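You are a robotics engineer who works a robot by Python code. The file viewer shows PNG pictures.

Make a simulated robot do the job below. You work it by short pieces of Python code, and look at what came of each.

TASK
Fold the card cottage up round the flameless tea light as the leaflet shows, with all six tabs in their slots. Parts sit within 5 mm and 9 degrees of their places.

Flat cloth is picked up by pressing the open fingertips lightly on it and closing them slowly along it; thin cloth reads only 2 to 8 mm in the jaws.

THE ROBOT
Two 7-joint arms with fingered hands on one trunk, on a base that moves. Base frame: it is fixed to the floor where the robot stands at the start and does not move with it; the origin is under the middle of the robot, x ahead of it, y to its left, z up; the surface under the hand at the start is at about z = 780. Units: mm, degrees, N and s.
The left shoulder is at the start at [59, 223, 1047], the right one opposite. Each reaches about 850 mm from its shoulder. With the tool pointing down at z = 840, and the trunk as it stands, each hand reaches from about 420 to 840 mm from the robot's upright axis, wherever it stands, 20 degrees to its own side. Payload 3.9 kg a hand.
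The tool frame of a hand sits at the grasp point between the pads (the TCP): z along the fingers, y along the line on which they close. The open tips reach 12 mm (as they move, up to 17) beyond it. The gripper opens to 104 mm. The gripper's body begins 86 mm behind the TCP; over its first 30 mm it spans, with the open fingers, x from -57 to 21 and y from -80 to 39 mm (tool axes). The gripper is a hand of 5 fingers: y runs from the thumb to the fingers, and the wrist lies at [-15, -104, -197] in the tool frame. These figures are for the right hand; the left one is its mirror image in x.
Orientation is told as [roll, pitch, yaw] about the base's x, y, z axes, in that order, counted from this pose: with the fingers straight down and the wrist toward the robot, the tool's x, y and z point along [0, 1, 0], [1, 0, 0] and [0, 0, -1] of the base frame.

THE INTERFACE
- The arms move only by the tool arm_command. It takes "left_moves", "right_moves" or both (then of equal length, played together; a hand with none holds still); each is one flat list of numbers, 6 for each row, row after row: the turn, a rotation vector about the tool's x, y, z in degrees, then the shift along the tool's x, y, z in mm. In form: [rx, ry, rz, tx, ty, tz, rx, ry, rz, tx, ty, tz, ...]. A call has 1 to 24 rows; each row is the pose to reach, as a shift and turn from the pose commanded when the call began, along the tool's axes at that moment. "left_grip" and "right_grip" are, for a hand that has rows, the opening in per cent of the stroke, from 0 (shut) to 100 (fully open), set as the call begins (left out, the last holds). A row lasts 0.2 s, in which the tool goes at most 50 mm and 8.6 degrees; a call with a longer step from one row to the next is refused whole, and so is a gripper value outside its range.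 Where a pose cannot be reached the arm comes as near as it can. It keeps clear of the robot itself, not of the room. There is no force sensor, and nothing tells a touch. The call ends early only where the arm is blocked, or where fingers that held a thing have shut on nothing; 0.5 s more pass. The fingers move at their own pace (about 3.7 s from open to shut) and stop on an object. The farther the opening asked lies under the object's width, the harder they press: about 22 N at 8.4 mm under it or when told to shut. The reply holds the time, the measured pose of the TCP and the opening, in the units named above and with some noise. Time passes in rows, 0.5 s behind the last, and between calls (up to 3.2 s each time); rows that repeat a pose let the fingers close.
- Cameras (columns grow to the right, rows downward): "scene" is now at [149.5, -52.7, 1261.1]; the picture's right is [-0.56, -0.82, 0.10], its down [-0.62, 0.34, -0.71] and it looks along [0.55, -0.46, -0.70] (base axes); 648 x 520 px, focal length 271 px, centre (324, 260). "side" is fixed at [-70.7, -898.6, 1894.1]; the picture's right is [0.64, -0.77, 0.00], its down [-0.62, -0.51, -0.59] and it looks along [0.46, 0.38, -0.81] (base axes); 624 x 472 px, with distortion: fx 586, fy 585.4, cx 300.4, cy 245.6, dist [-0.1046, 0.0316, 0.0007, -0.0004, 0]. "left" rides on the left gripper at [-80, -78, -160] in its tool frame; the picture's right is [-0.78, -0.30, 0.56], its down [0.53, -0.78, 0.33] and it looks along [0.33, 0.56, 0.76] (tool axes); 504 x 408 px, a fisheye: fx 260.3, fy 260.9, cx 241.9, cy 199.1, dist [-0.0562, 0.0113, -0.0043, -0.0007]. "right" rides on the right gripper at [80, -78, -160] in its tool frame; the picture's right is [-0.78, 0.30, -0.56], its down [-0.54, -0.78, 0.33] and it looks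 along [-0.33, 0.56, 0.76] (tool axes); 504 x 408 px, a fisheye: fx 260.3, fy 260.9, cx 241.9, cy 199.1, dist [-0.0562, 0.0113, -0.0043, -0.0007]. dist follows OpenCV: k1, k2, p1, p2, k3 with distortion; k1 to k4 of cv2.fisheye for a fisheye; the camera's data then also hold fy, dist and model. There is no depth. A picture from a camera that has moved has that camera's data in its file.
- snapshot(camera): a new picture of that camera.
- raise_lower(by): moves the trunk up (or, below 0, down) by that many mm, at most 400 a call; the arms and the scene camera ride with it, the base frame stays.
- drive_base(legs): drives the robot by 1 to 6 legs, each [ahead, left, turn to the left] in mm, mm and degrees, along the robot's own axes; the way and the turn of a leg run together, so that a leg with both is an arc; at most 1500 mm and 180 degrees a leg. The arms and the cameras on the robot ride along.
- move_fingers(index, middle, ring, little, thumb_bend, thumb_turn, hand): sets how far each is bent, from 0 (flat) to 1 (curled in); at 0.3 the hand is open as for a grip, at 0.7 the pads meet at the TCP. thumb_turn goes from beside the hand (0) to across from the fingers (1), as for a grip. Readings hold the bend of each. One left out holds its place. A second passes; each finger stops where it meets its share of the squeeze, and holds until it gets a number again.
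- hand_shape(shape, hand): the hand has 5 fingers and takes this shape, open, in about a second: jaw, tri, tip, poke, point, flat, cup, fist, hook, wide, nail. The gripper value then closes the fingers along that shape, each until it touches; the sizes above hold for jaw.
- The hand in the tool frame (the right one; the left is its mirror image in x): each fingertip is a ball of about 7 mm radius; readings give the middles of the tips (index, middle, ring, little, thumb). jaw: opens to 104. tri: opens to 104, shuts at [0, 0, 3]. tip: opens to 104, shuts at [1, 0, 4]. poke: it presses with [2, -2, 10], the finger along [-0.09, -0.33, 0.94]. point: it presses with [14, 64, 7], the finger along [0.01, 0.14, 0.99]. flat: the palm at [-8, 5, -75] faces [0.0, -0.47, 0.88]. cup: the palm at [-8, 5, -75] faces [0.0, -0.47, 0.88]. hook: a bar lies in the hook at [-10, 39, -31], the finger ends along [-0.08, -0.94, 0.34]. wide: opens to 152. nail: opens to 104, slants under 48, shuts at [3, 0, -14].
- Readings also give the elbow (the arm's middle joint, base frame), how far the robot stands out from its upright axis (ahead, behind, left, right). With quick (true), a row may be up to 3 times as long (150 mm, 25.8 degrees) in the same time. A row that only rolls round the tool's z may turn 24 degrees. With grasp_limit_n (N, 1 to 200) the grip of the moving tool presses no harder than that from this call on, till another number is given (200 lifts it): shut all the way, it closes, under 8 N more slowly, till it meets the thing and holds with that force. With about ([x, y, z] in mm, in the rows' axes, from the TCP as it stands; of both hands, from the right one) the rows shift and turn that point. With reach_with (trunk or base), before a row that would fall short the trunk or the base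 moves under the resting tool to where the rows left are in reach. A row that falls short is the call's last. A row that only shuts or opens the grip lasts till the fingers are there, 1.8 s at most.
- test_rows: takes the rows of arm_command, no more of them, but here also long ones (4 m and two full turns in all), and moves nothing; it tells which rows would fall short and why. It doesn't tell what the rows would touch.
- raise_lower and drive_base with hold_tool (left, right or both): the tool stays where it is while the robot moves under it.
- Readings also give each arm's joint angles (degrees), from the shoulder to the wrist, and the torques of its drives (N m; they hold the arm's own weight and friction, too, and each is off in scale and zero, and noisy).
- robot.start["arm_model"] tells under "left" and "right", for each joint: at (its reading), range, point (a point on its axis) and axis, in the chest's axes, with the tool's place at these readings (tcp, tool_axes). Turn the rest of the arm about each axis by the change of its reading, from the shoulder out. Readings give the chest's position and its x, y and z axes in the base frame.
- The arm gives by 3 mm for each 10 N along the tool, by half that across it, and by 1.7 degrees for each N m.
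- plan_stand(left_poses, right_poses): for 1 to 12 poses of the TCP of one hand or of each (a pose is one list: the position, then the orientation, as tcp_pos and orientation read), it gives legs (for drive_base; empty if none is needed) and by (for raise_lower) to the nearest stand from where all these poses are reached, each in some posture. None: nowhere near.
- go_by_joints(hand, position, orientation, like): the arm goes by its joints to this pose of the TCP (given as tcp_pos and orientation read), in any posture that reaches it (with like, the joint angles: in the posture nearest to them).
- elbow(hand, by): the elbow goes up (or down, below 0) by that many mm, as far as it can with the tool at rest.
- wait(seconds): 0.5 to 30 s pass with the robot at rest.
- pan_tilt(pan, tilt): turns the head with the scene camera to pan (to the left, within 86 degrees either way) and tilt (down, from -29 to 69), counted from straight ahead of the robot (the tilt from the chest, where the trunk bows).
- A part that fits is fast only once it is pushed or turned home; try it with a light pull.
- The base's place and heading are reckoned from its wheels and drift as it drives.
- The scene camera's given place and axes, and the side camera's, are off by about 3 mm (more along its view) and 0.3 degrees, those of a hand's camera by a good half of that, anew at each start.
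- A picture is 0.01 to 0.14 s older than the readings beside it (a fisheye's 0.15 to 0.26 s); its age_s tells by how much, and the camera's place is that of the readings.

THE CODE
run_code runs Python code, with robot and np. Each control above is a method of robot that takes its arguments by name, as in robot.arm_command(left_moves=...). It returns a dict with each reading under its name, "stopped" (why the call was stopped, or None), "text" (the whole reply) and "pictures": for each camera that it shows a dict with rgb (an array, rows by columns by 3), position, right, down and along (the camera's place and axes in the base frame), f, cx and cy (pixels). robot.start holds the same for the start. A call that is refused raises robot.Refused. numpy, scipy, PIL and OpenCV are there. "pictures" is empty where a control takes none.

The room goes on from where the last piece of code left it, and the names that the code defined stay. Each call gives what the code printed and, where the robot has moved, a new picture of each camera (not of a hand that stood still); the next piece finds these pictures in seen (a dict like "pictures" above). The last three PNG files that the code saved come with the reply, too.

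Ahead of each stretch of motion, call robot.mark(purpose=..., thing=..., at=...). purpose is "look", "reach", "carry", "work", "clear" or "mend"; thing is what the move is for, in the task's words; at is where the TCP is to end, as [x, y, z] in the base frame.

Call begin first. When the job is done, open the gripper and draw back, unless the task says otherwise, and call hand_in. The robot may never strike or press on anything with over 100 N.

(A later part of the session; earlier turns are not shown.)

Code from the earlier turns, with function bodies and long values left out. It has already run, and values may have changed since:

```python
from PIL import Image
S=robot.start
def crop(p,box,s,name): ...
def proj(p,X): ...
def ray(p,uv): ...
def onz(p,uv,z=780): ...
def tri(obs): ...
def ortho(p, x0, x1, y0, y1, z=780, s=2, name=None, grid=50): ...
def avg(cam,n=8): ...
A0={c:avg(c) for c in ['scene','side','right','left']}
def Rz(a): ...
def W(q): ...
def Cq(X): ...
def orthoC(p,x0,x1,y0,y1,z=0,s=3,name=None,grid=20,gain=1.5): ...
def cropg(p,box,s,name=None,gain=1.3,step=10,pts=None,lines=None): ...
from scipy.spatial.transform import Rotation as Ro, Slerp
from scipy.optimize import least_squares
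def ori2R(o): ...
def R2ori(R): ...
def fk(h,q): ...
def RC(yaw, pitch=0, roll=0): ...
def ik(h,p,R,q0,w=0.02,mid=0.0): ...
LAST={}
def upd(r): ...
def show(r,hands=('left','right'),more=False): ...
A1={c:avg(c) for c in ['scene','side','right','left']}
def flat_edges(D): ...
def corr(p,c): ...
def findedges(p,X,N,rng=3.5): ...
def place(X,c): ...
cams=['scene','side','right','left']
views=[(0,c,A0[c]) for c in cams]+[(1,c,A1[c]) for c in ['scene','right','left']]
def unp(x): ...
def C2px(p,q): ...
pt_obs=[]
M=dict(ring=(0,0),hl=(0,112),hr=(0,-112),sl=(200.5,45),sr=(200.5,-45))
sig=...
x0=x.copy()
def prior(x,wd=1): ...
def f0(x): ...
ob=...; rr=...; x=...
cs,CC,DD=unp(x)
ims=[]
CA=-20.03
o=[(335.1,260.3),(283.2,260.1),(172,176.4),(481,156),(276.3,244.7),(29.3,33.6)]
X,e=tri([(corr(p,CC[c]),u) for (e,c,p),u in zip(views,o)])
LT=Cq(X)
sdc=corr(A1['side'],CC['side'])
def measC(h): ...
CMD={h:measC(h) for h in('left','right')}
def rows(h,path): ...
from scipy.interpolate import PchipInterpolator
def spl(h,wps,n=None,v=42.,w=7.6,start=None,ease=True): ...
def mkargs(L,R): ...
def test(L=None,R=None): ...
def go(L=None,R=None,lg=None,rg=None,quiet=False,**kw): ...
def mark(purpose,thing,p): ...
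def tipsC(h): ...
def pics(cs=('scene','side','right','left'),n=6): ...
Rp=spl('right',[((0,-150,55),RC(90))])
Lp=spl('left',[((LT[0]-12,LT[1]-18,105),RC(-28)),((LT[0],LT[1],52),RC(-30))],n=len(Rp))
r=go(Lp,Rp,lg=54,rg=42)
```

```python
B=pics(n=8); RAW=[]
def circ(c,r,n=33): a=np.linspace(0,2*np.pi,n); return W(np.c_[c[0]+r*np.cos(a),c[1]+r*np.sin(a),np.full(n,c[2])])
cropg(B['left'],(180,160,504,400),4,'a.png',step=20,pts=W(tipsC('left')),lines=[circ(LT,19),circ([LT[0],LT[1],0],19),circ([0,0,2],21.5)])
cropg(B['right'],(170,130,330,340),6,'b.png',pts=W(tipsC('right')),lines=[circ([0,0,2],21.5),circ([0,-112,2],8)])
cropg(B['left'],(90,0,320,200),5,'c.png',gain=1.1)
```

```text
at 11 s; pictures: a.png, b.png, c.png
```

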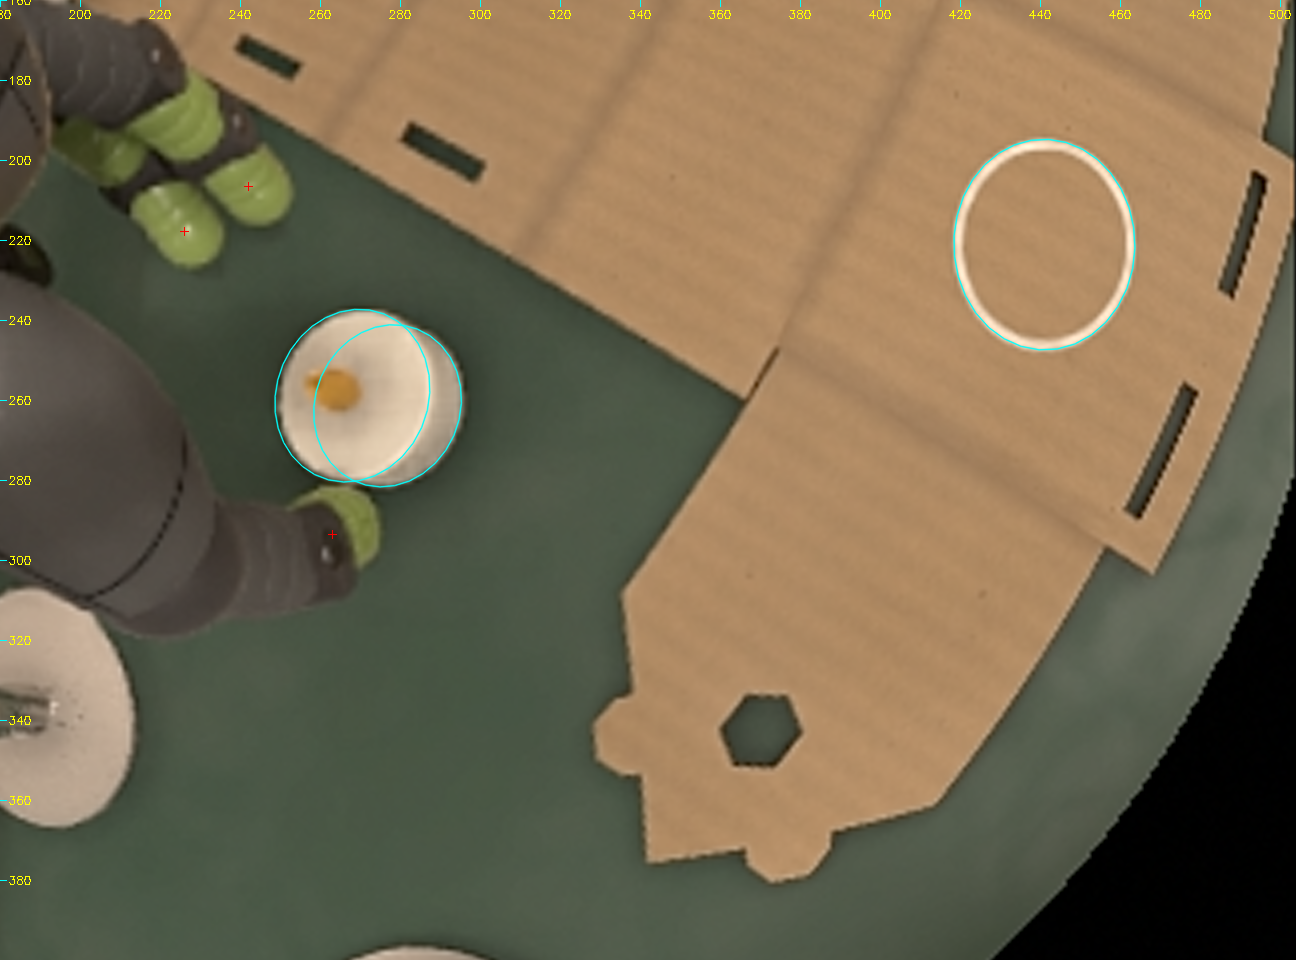

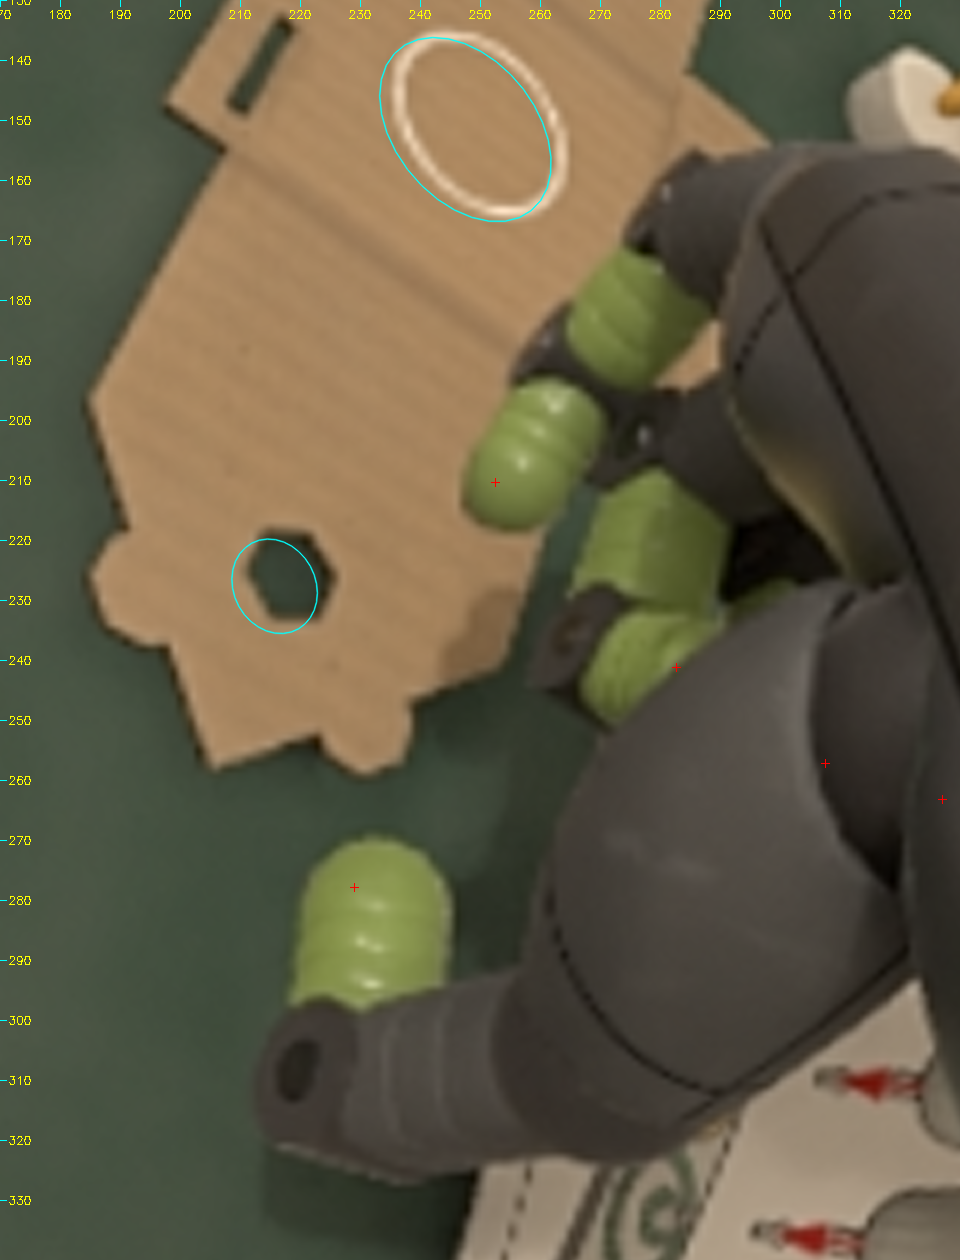

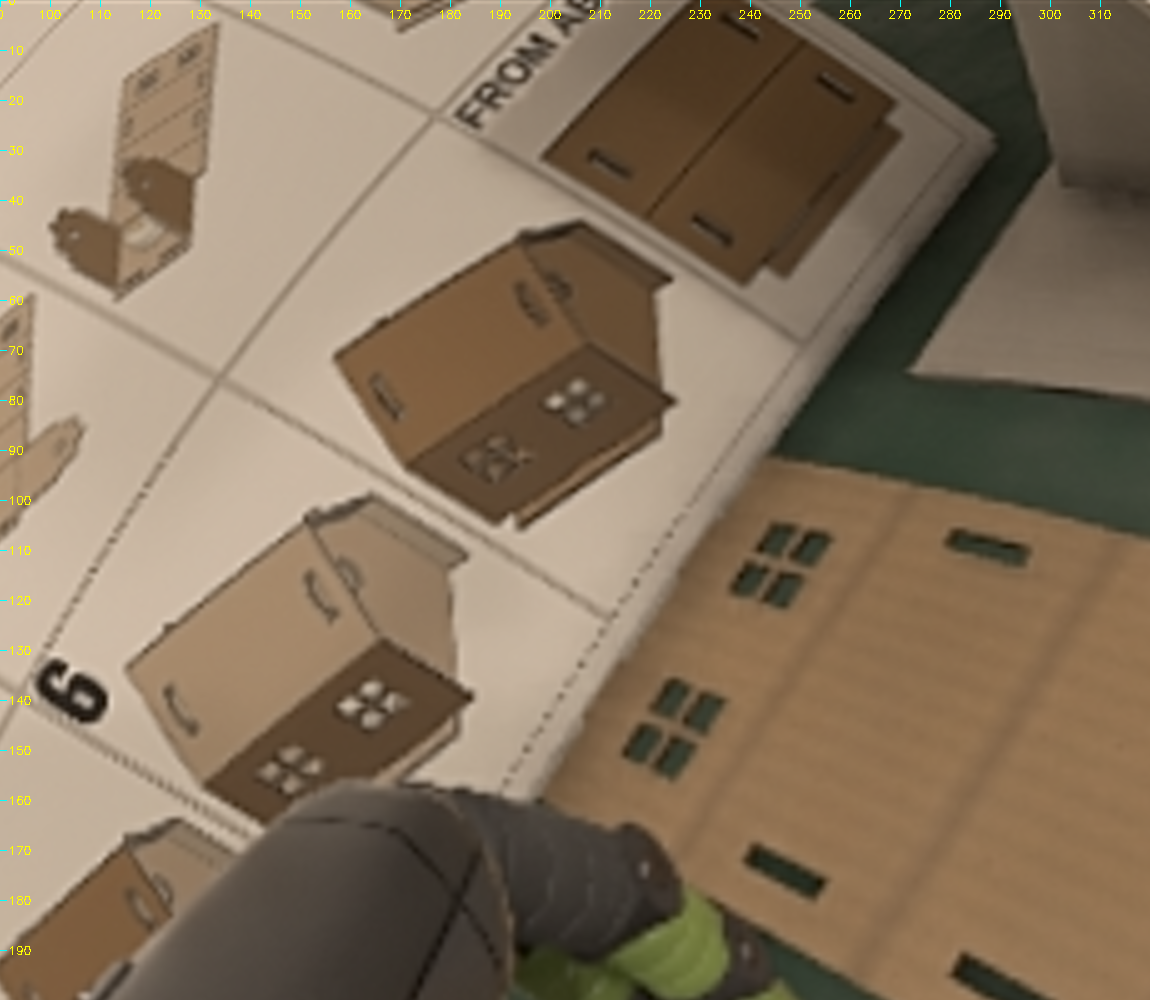

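```python
def pics(cs=('scene','side','right','left'),n=6):
    o={}
    for c in cs:
        p=avg(c,n); o[c]=corr(p,CC[c]); o[c]['raw']=p
    return o
B=pics(n=8)
views+= [(1,c,B[c]['raw']) for c in ['scene','right','left']]
tl,tr=W(tipsC('left')),W(tipsC('right'))
tip_obs=[('right',B['right']['raw'],tr[0],(255.5,210.3)),('right',B['right']['raw'],tr[4],(232.7,279.5)),
         ('left',B['left']['raw'],tl[0],(244.5,208)),('left',B['left']['raw'],tl[1],(227.5,218.7))]
def bundle(x,its=3):
    for it in range(its):
        cs,cc,DD=unp(x); X,N=flat_edges(DD); ob=[]
        for e,c,p in views: ob.append(findedges(corr(p,cc[c]),place(X,cs[e]),N@Rz(cs[e][3]).T,3.5 if it==0 else 1.5))
        def f1(x):
            cs,cc,DD=unp(x); X,N=flat_edges(DD)
            return np.r_[np.concatenate([(((proj(corr(p,cc[c]),place(X,cs[e]))-q)*n).sum(1))[ok]/.8 for (e,c,p),(q,n,ok) in zip(views,ob)]),prior(x),
                         np.concatenate([(proj(corr(p,cc[c]),Xt)-u)/.9 for c,p,Xt,u in tip_obs])]
        rr=least_squares(f1,x,loss='soft_l1'); x=rr.x
    print([int(o[2].sum()) for o in ob],np.median(abs(rr.fun))*.8, rr.fun[-2*len(tip_obs):].round(1))
    print('sd',np.sqrt(np.diag(np.linalg.inv(rr.jac.T@rr.jac)))[:7].round(2))
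    return x
x=bundle(x); XB=x.copy()
cs,CC,DD=unp(x); print(cs,Cq(cs[1][:3])); print({k:v.round(2) for k,v in CC.items()}); print({k:round(float(v),2) for k,v in DD.items()})
B={c:{**corr(p['raw'],CC[c]),'raw':p['raw']} for c,p in B.items()}
print('light',Cq(onz(B['left'],(268.5,258.7),cs[1][2]+15)),Cq(onz(B['left'],(441,221),cs[1][2])))
cropg(B['scene'],(365,190,455,270),11,'a.png',pts=W(tipsC('right')),gain=1.6)
cropg(B['left'],(420,0,504,100),10,'b.png',pts=W(tipsC('right')),gain=2.2)
cropg(B['right'],(300,80,400,180),10,'c.png',pts=W(tipsC('left')),gain=1.6)
```

```text
[97, 110, 127, 26, 116, 62, 104, 115, 78, 119] 0.10354601274722737 [-0.7  0.1 -1.4 -1.  -0.7 -2.1  0.3 -1.3]
sd [0.41 0.32 0.89 0.1  0.38 0.36 0.07]
[array([ 356.50116614, -437.38808152,  782.18830464,  -20.02872528]), array([ 357.13937806, -437.74828514,  782.18830464,  -20.18833662])] [0.49688428 1.08769469 2.18830464]
{'scene': array([-0.98, -0.84,  7.23, -0.1 ,  0.16,  0.27]), 'side': array([ 0.19, -0.73,  4.96,  0.1 ,  0.04, -0.2 ]), 'right': array([ 1.1 , -0.41,  2.01, -0.03, -0.01,  0.09]), 'left': array([ 0.4 , -1.18,  0.53, -0.19,  0.04,  0.05])}
{'fw': 45.02, 'fx0': -57.04, 'gw': 42.94, 'gh': 103.98, 'gp': 146.89, 'sw': 57.93, 'sx': -45.18, 'sh': 2.38, 's0': 10.0, 's1': 38.0, 'ry': 44.77, 'rh': 2.81, 'r1': 137.0, 'r2': 200.5, 'rl': 13.0}
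light [114.54052236 101.76936019  17.18830464] [1.02322184 1.65831677 2.18830464]
at 11 s; pictures: a.png, b.png, c.png
```

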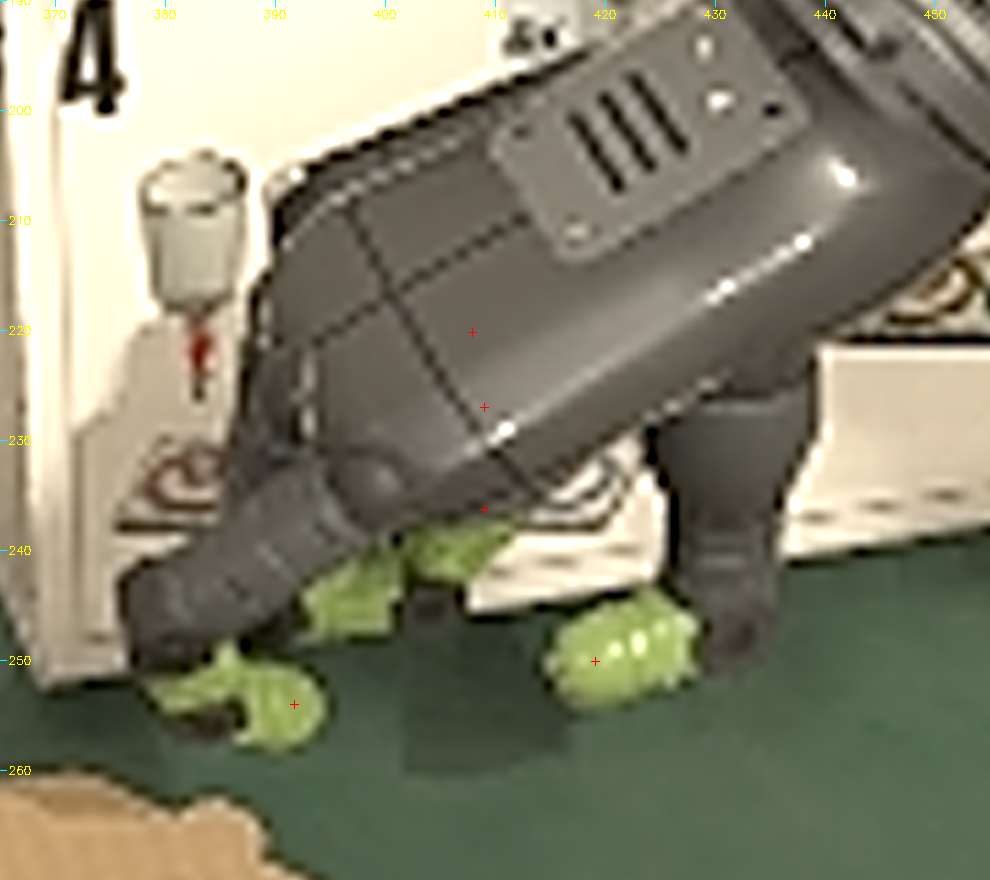

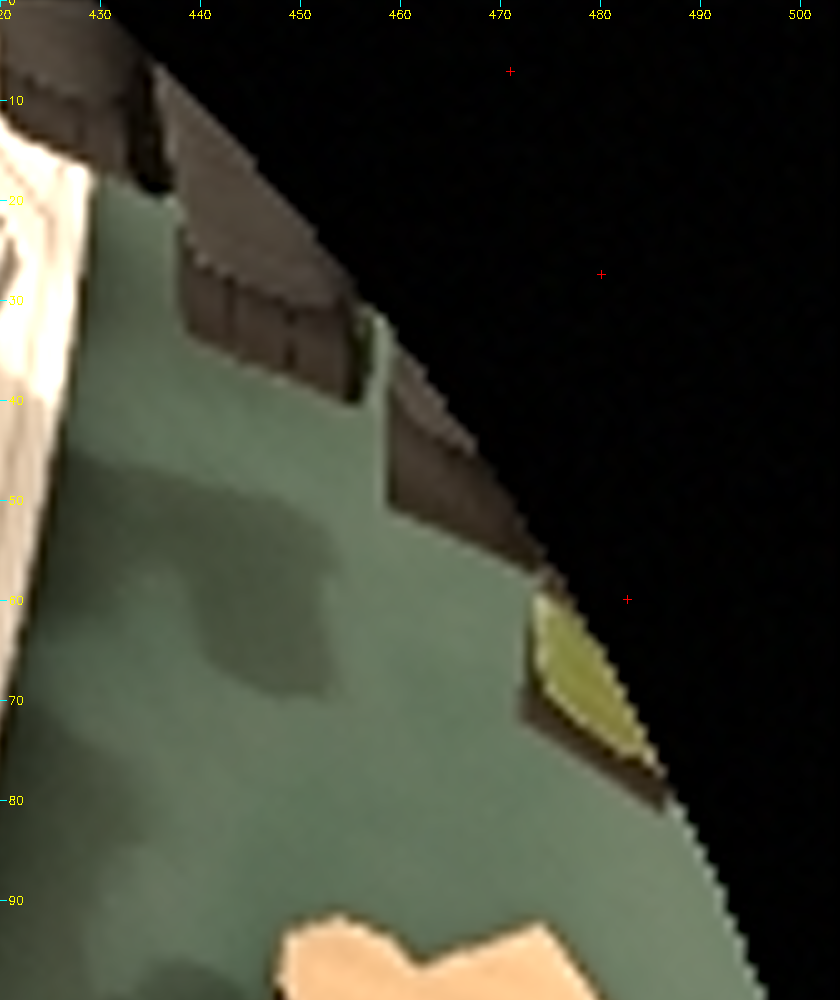

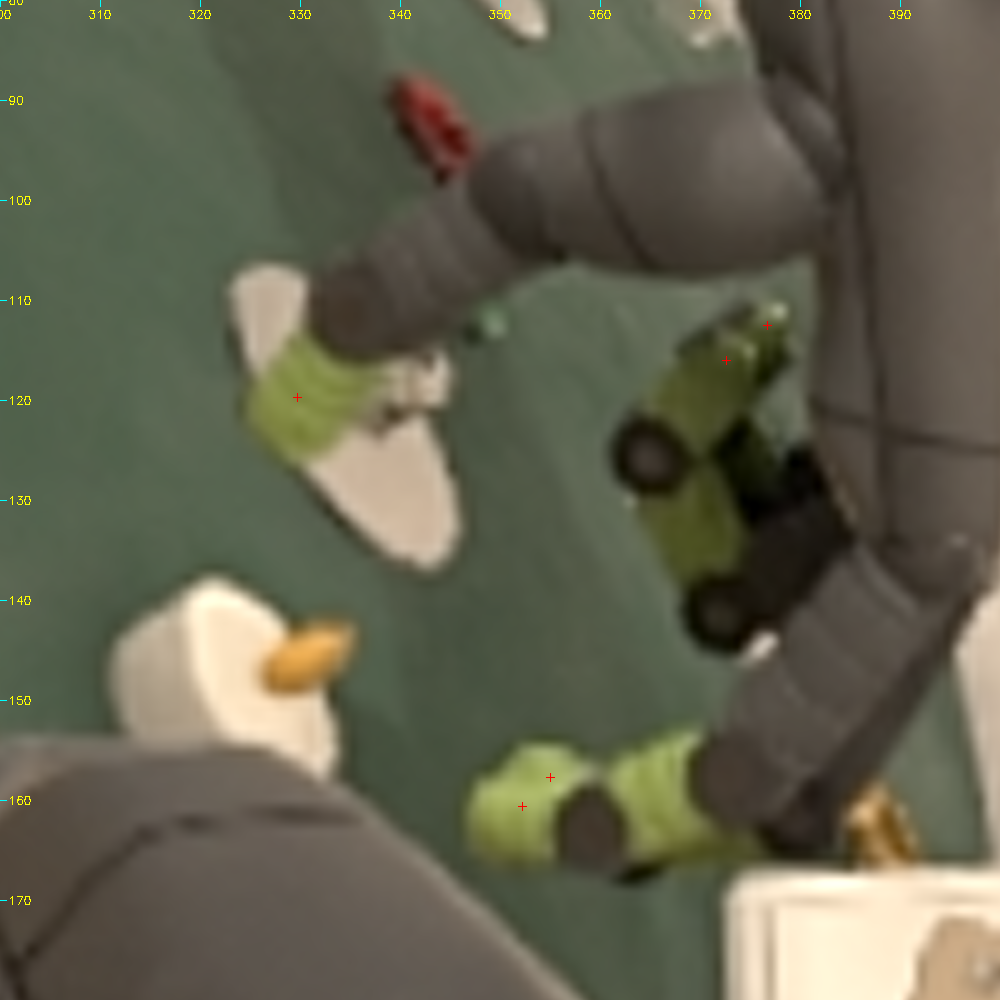

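```python
def sync(*hs):
    for h in hs: CMD[h]=(measC(h)[0],CMD[h][1])
sync('left','right')
mark('reach','flameless tea light',[114.5,101.5,14.5])
r=go(spl('left',[((114.5,101.5,14.5),RC(-30))],n=4))
r=go([CMD['left']],lg=0,grasp_limit_n=8)
```

```text
left err [ 1.5  3.3 -1.5] [0.  0.  0.2]
t 11.8 stopped None
left C [116.  104.8  13. ] [  0.    0.  -29.8] open 55.1 tri [0.48, 0.48, 0.95, 0.96, 0.5, 1.0] 
  q [79.0, 41.0, -72.1, 100.2, 51.3, -67.7, 42.1] elbow [-97. 446. 182.] 
  tips [[-8.3, 34.8, 3.0], [9.4, 35.0, 3.9], [25.5, -6.6, -55.2], [36.2, -7.9, -61.9], [0.3, -36.4, 3.1]] 
  tq [14.93, 2.41, 7.19, 2.97, -0.38, 0.59, 0.02]
left err [ 1.6  3.1 -1.4] [0.  0.  0.2]
t 14.0 stopped None
left C [116.1 104.6  13.1] [  0.    0.  -29.8] open 28.3 tri [0.59, 0.61, 0.99, 1.0, 0.57, 1.0] 
  q [79.1, 41.0, -72.1, 100.0, 51.4, -67.7, 42.1] elbow [-100.  444.  184.] 
  tips [[-8.1, 20.8, 4.8], [8.3, 18.2, 3.4], [25.2, -6.4, -60.9], [35.8, -8.1, -66.6], [0.4, -26.5, 3.1]] 
  tq [13.79, 2.26, 6.57, 2.93, -0.33, 0.6, 0.05]
at 14 s; pictures: scene, left, side
```

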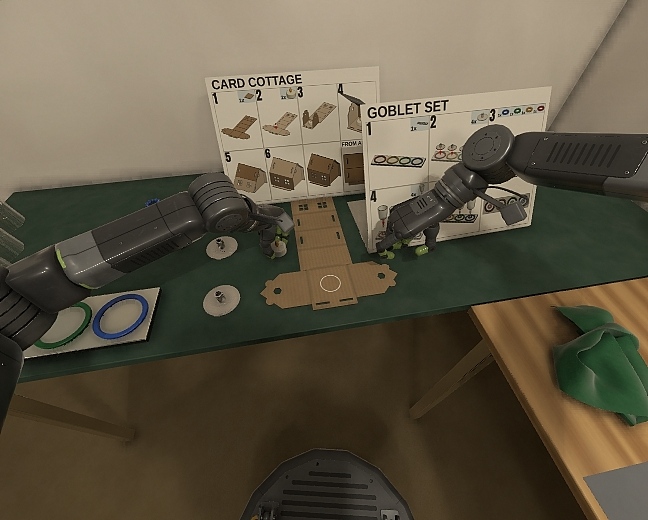

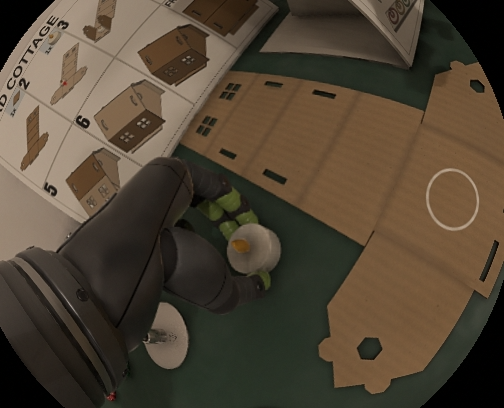

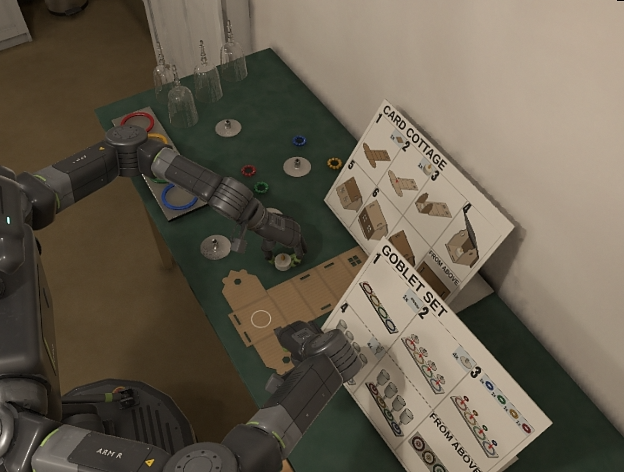

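```python
CT={}
for h in('left','right'):
    p=S['pictures'][h]; R=ori2R(S[h+'_orientation']); t=np.array(S[h+'_tcp_pos'])
    CT[h]=(R.T@(p['position']-t),R.T@np.array([p['right'],p['down'],p['along']]).T); print(h,CT[h][0])
def camT(h,p):
    p=p.get('raw',p); Bm=np.array([p['right'],p['down'],p['along']]).T; R=Ro.from_matrix(Bm@CT[h][1].T).as_matrix()
    return Cq(p['position']-R@CT[h][0]),Rz(-CA)@R
for h in('left','right'): a,b=camT(h,B[h]); print('before',h,a.round(1),R2ori(b).round(2))
B2=pics()
for h in('left','right'): a,b=camT(h,B2[h]); print('now',h,a.round(1),R2ori(b).round(2),measC(h)[0].round(1))
CMD['left']=(CMD['left'][0]+[.2,2.7,-2.7],CMD['left'][1]); CMD['right']=(np.array([0,-150,55.]),RC(90))
lt=Cq(onz(B2['left'],(250.5,248.5),797)); print(lt)
L=[circ(lt,19),circ([lt[0],lt[1],0],19)]
cropg(B2['left'],(190,180,310,310),7,'a.png',pts=W(tipsC('left')),lines=L,gain=1.8)
cropg(B2['right'],(280,90,380,180),9,'b.png',pts=W(tipsC('left')),lines=L,gain=1.6)
```

```text
left [ -81.03692832  -76.8814048  -161.44991745]
right [  80.67801817  -78.67826046 -159.2223562 ]
before left [115.7 100.6  52.1] [  0.09   0.08 -29.92]
before right [  -1.4 -146.6   58. ] [ 0.19  0.06 90.03]
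now left [117.1 105.4  11. ] [  0.11   0.12 -29.85] [116.1 104.6  13.1]
now right [  -1.8 -146.1   56.5] [ 0.25  0.1  90.17] [  -2.8 -147.1   56.2]
[110.93555155 101.32308201  17.        ]
at 14 s; pictures: a.png, b.png
```

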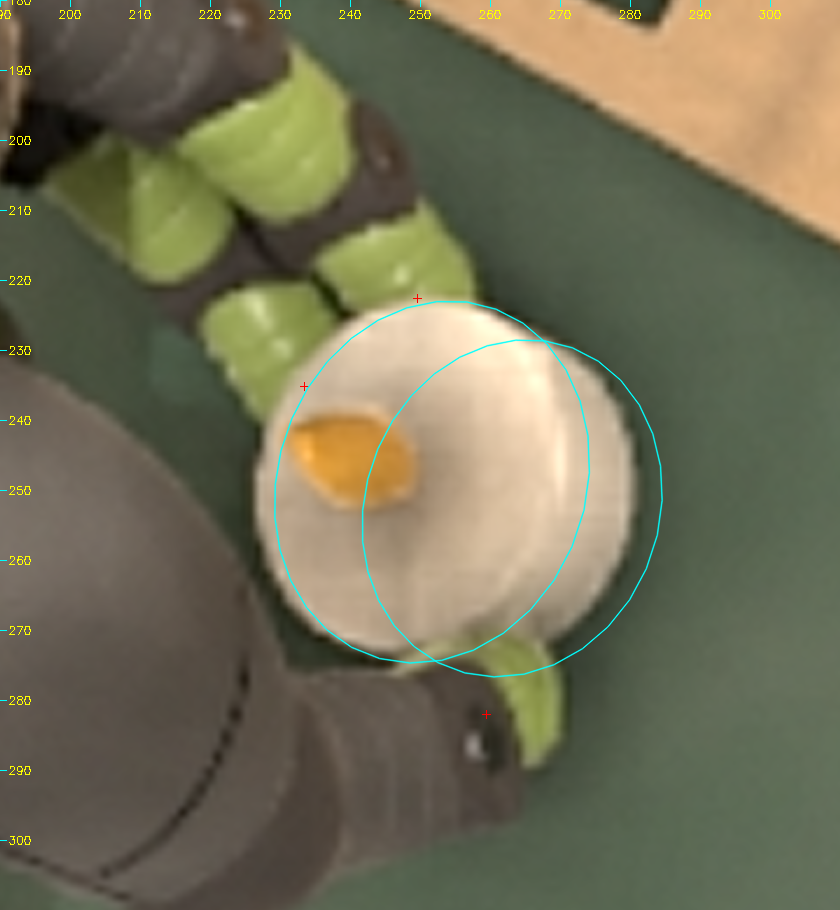

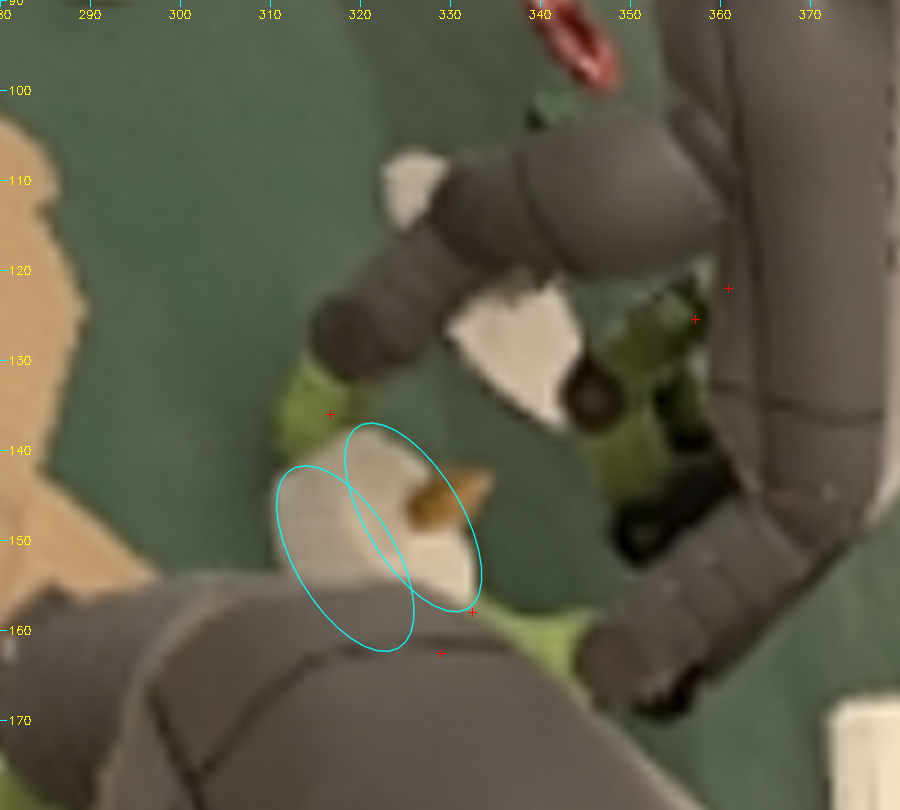

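```python
lt=Cq(onz(B2['left'],(248.3,247.7),797)); off=lt-camT('left',B2['left'])[0]; print(lt,off)
tg=np.array([0.7-off[0]-1,1.2-off[1]-.5,13.])
mark('carry','flameless tea light',tg)
p0=CMD['left'][0]
r=go(spl('left',[(p0+[-3,-3,20],RC(-30)),((p0+tg)/2+[0,0,32],RC(-30)),(tg+[4,4,18],RC(-30)),(tg+[0,0,7],RC(-30))],n=9))
B3=pics(('left','right','scene'))
a,b=camT('left',B3['left']); print(a.round(1),'light',(a+off).round(1))
lt=a+off
L=[circ(lt,19),circ([lt[0],lt[1],2],19),circ([.7,1.2,2],21.5)]
cropg(B3['left'],(190,180,330,310),7,'a.png',lines=L,gain=1.5)
cropg(B3['right'],(200,100,300,200),9,'b.png',lines=L,gain=1.4)
```

```text
[112.90083835 101.85482077  17.        ] [-4.22894222 -3.49828047  5.95358908]
left err [1.8 0.2 2.8] [ 0.1 -0.   0.2]
t 16.3 stopped None
left C [ 5.7  4.4 22.8] [  0.1   0.  -29.8] open 28.3 tri [0.59, 0.62, 1.0, 1.0, 0.57, 1.0] 
  q [80.1, 27.4, -76.1, 113.0, 42.1, -84.1, 63.5] elbow [-74. 371. 171.] 
  tips [[-8.1, 20.8, 4.8], [8.6, 18.3, 4.5], [24.8, -3.8, -66.6], [36.8, -6.1, -69.3], [0.4, -26.5, 3.1]] 
  tq [14.9, 0.21, 7.44, 3.28, -0.56, 0.35, 0.08]
[ 7.   6.8 22. ] light [ 2.8  3.3 27.9]
at 16 s; pictures: scene, left, side, a.png, b.png
```

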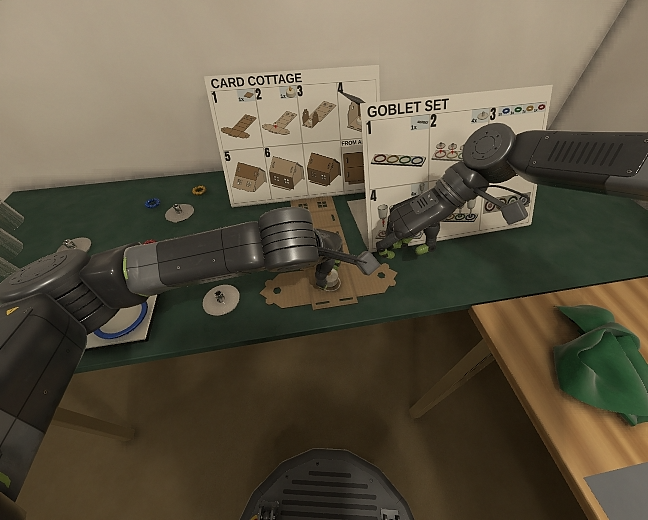

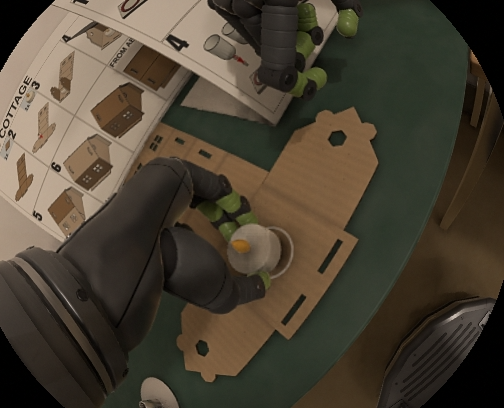

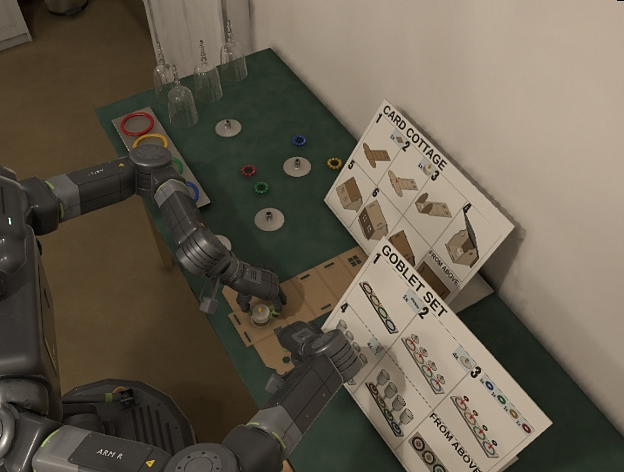

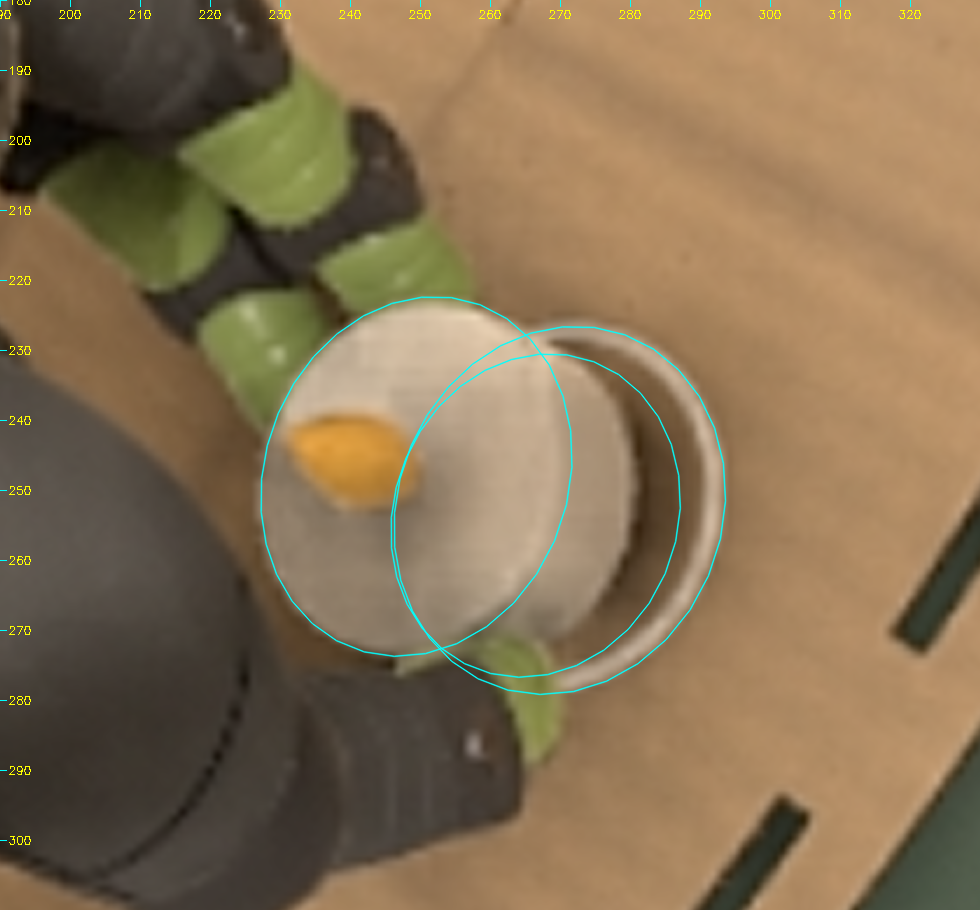

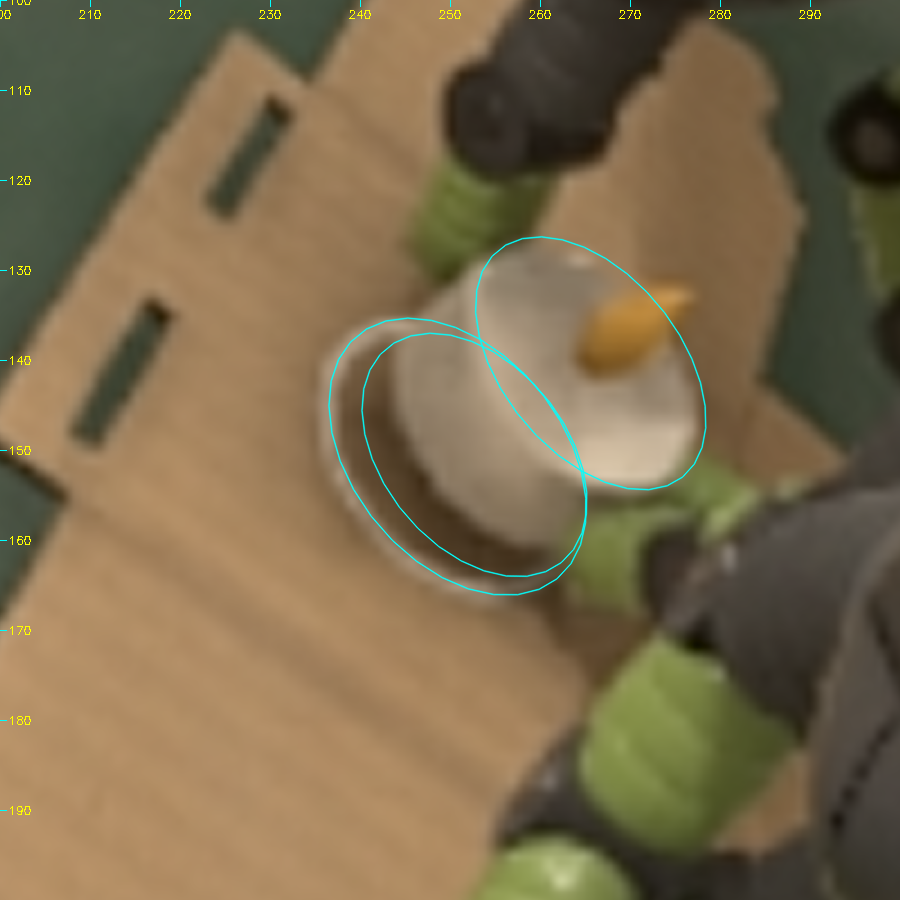

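```python
tg=CMD['left'][0]+[-2.2,-2.2,-8.7]
mark('carry','flameless tea light',tg)
r=go(spl('left',[(tg,RC(-30))],n=3),quiet=True)
r=go([CMD['left']],lg=52)
def at(pt,R,tool): return (np.asarray(pt,float)-R@np.asarray(tool,float),R)
PT={'left':np.array([-14,64,7.]),'right':np.array([14,64,7.])}
hv=at([-35,2,36],RC(-35),PT['left']); print(hv[0])
mark('clear','flameless tea light',hv[0])
r=go(spl('left',[(tg+[0,0,22],RC(-30)),(tg+[-14,6,43],RC(-30)),((-55,25,56),RC(-33)),hv],n=7))
r=robot.hand_shape(shape='point',hand='left'); show(r,['left']); print(tipsC('left').round(1))
B4=pics(('left','right','scene'))
L=[circ([.7,1.2,18.5],19),circ([.7,1.2,2],21.5)]
cropg(B4['left'],(150,60,350,300),4.5,'a.png',lines=L,gain=1.5,pts=W(tipsC('left')),step=20)
cropg(B4['right'],(150,30,300,200),6,'b.png',lines=L,gain=1.4,pts=W(tipsC('left')))
cropg(B3['left'],(240,0,380,110),8,'c.png',gain=2)
```

```text
left err [1.  0.3 3.4] [-0.  -0.1  0.2]
left err [ 0.4 -1.7  3.3] [-0.2 -0.1  0.1]
t 19.4 stopped None
left C [ 2.1  0.2 14.6] [ -0.1  -0.2 -29.9] open 47.0 tri [0.51, 0.52, 1.0, 1.0, 0.53, 1.0] 
  q [79.1, 26.9, -76.7, 112.9, 40.6, -83.6, 64.1] elbow [-75. 367. 164.] 
  tips [[-8.3, 31.8, 3.8], [8.4, 31.0, 2.5], [25.1, -7.6, -61.9], [35.9, -7.1, -67.6], [-0.5, -27.4, 1.9]] 
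  tq [12.54, 1.31, 5.83, 3.65, -0.27, 0.24, -0.01]
[-79.39566073  50.17702055  43.        ]
left err [-0.4  0.7  1.8] [-0.4 -0.2  0. ]
t 21.2 stopped None
left C [-79.8  50.8  44.8] [ -0.2  -0.4 -35. ] open 54.2 tri [0.49, 0.49, 0.95, 0.96, 0.49, 1.0] 
  q [79.4, 34.9, -74.8, 134.1, 44.3, -91.0, 68.7] elbow [-86. 412. 174.] 
  tips [[-7.1, 33.7, 3.7], [8.8, 33.7, 3.5], [25.6, -6.6, -56.2], [35.2, -7.3, -62.3], [-0.2, -35.0, 2.6]] 
  tq [11.99, 1.23, 6.54, 2.29, -0.58, 0.46, 0.03]
t 22.8 stopped None
left C [-79.4  50.6  44.9] [  0.   -0.3 -35. ] open 0.0 point [0.28, 0.96, 0.98, 0.97, 0.99, 0.58] 
  q [79.5, 34.8, -74.8, 134.0, 44.4, -91.1, 68.7] elbow [-84. 412. 173.] 
  tips [[-13.4, 63.8, -0.9], [9.6, -7.8, -52.8], [24.8, -10.2, -59.9], [36.8, -9.9, -62.7], [-19.4, 33.0, -27.1]] 
  tq [12.66, 1.27, 6.37, 1.96, -0.68, 0.47, -0.03]
[[-34.8   3.   46.1]
 [-80.5  63.1  97.7]
 [-73.8  76.9 104.7]
 [-66.7  86.6 107.5]
 [-63.6  15.8  72.2]]
at 23 s; pictures: scene, left, side, a.png, b.png, c.png
```

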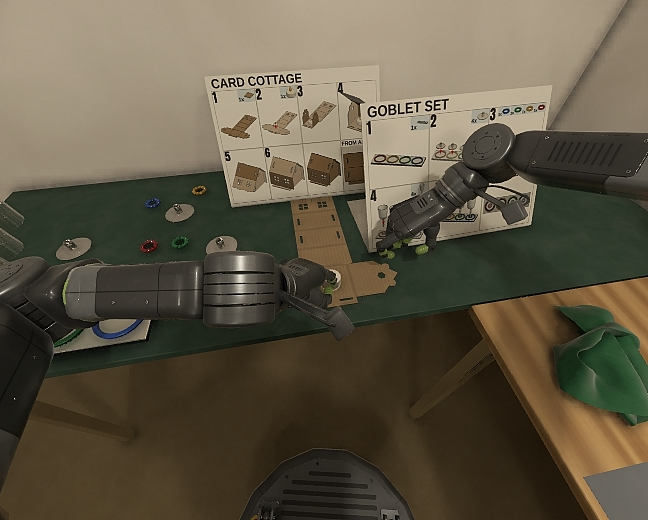

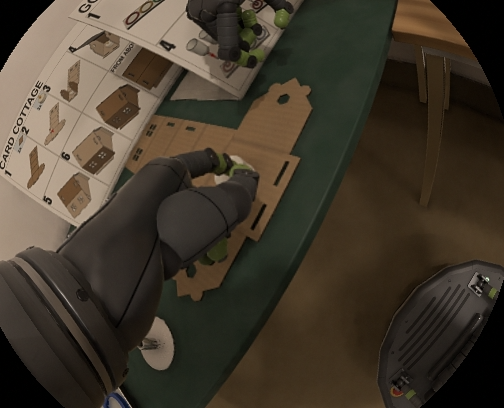

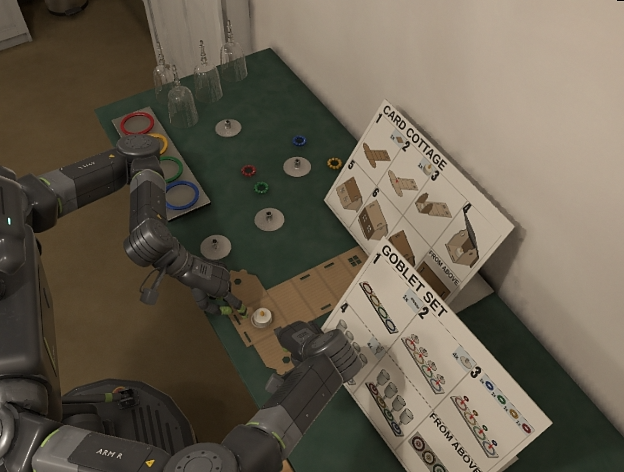

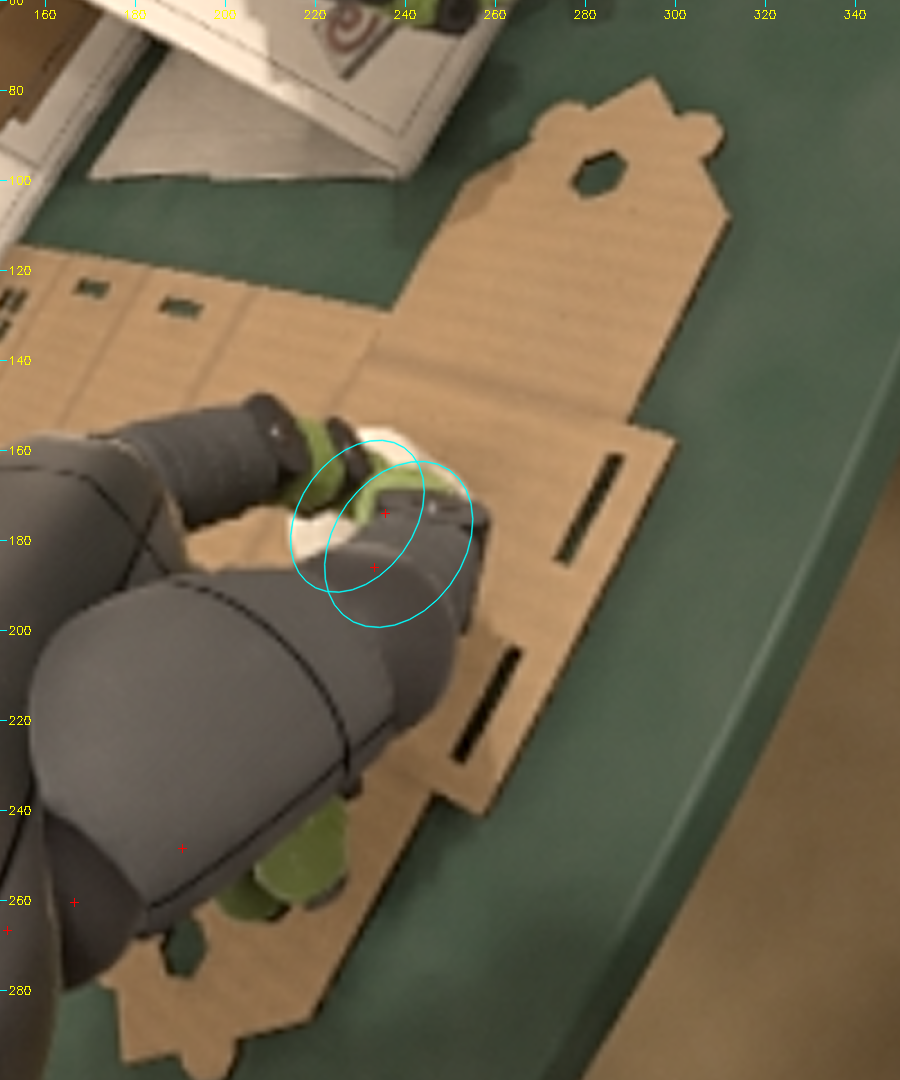

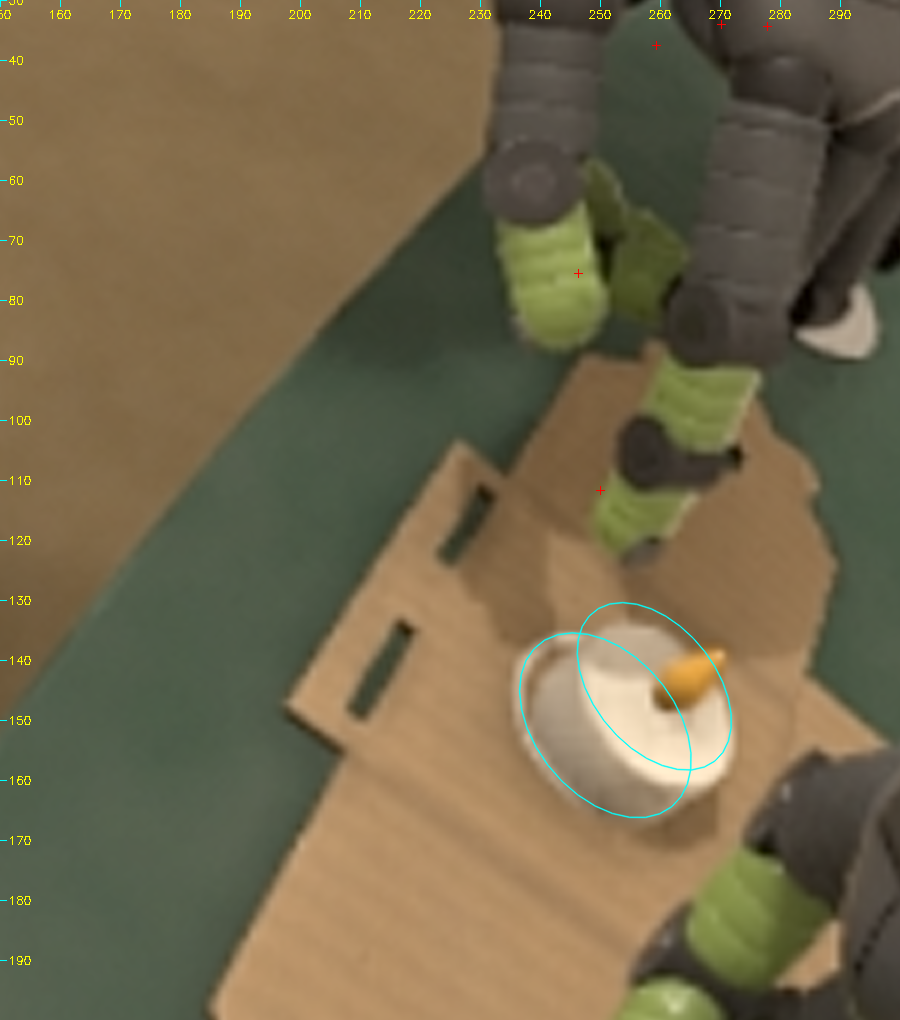

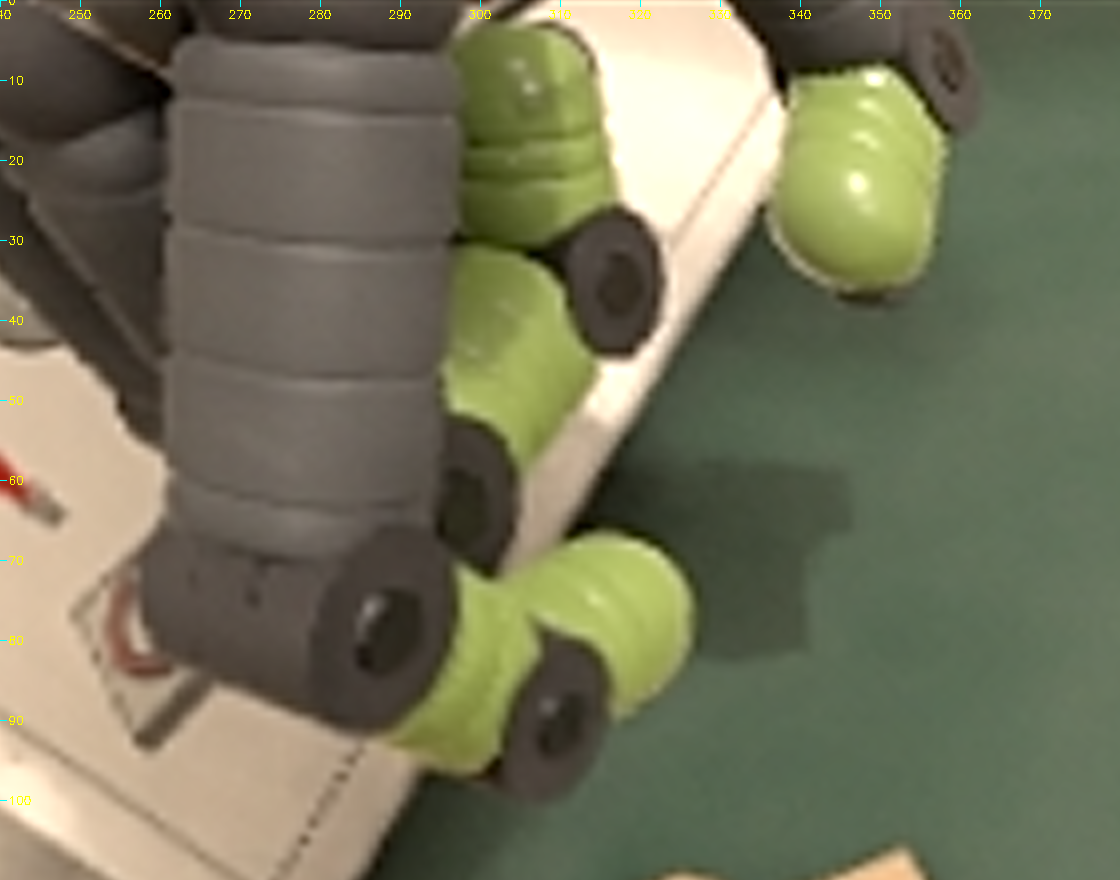

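```python
B5=pics(n=8)
for h in('left','right'):
    for b in (B4,B5): a,R=camT(h,b[h]); print(h,a.round(1),R2ori(R).round(2),measC(h)[0].round(1),CMD[h][0].round(1))
print([Cq(robot.snapshot(camera='left')['pictures']['left']['position']).round(1) for i in range(4)])
ims=[]
for c in('side','right','left','scene'):
    col=[]
    for z in (2,18.5): col.append(orthoC(B5[c],-30,30,-30,30,z=z,s=6,grid=10,gain=1.2))
    ims.append(np.vstack(col))
Image.fromarray(np.hstack(ims[:3])).save('a.png')
cropg(B5['side'],(190,270,290,350),10,'b.png',pts=W(tipsC('left')))
cropg(B5['right'],(190,40,300,180),7,'c.png',pts=W(tipsC('left')))
```

```text
left [-80.2  52.8  44.6] [  0.06  -0.18 -34.93] [-79.4  50.6  44.9] [-79.4  50.2  43. ]
left [-80.2  52.8  44.6] [  0.06  -0.18 -34.93] [-79.4  50.6  44.9] [-79.4  50.2  43. ]
right [  -1.8 -146.3   56.6] [ 0.24  0.08 90.18] [  -2.9 -147.2   56.3] [   0. -150.   55.]
right [  -1.8 -146.3   56.6] [ 0.24  0.08 90.18] [  -2.9 -147.2   56.3] [   0. -150.   55.]
[array([-190.2,   30.5,  205.7]), array([-190.2,   30.5,  205.7]), array([-190.2,   30.5,  205.7]), array([-190.2,   30.5,  205.7])]
at 23 s; pictures: a.png, b.png, c.png
```

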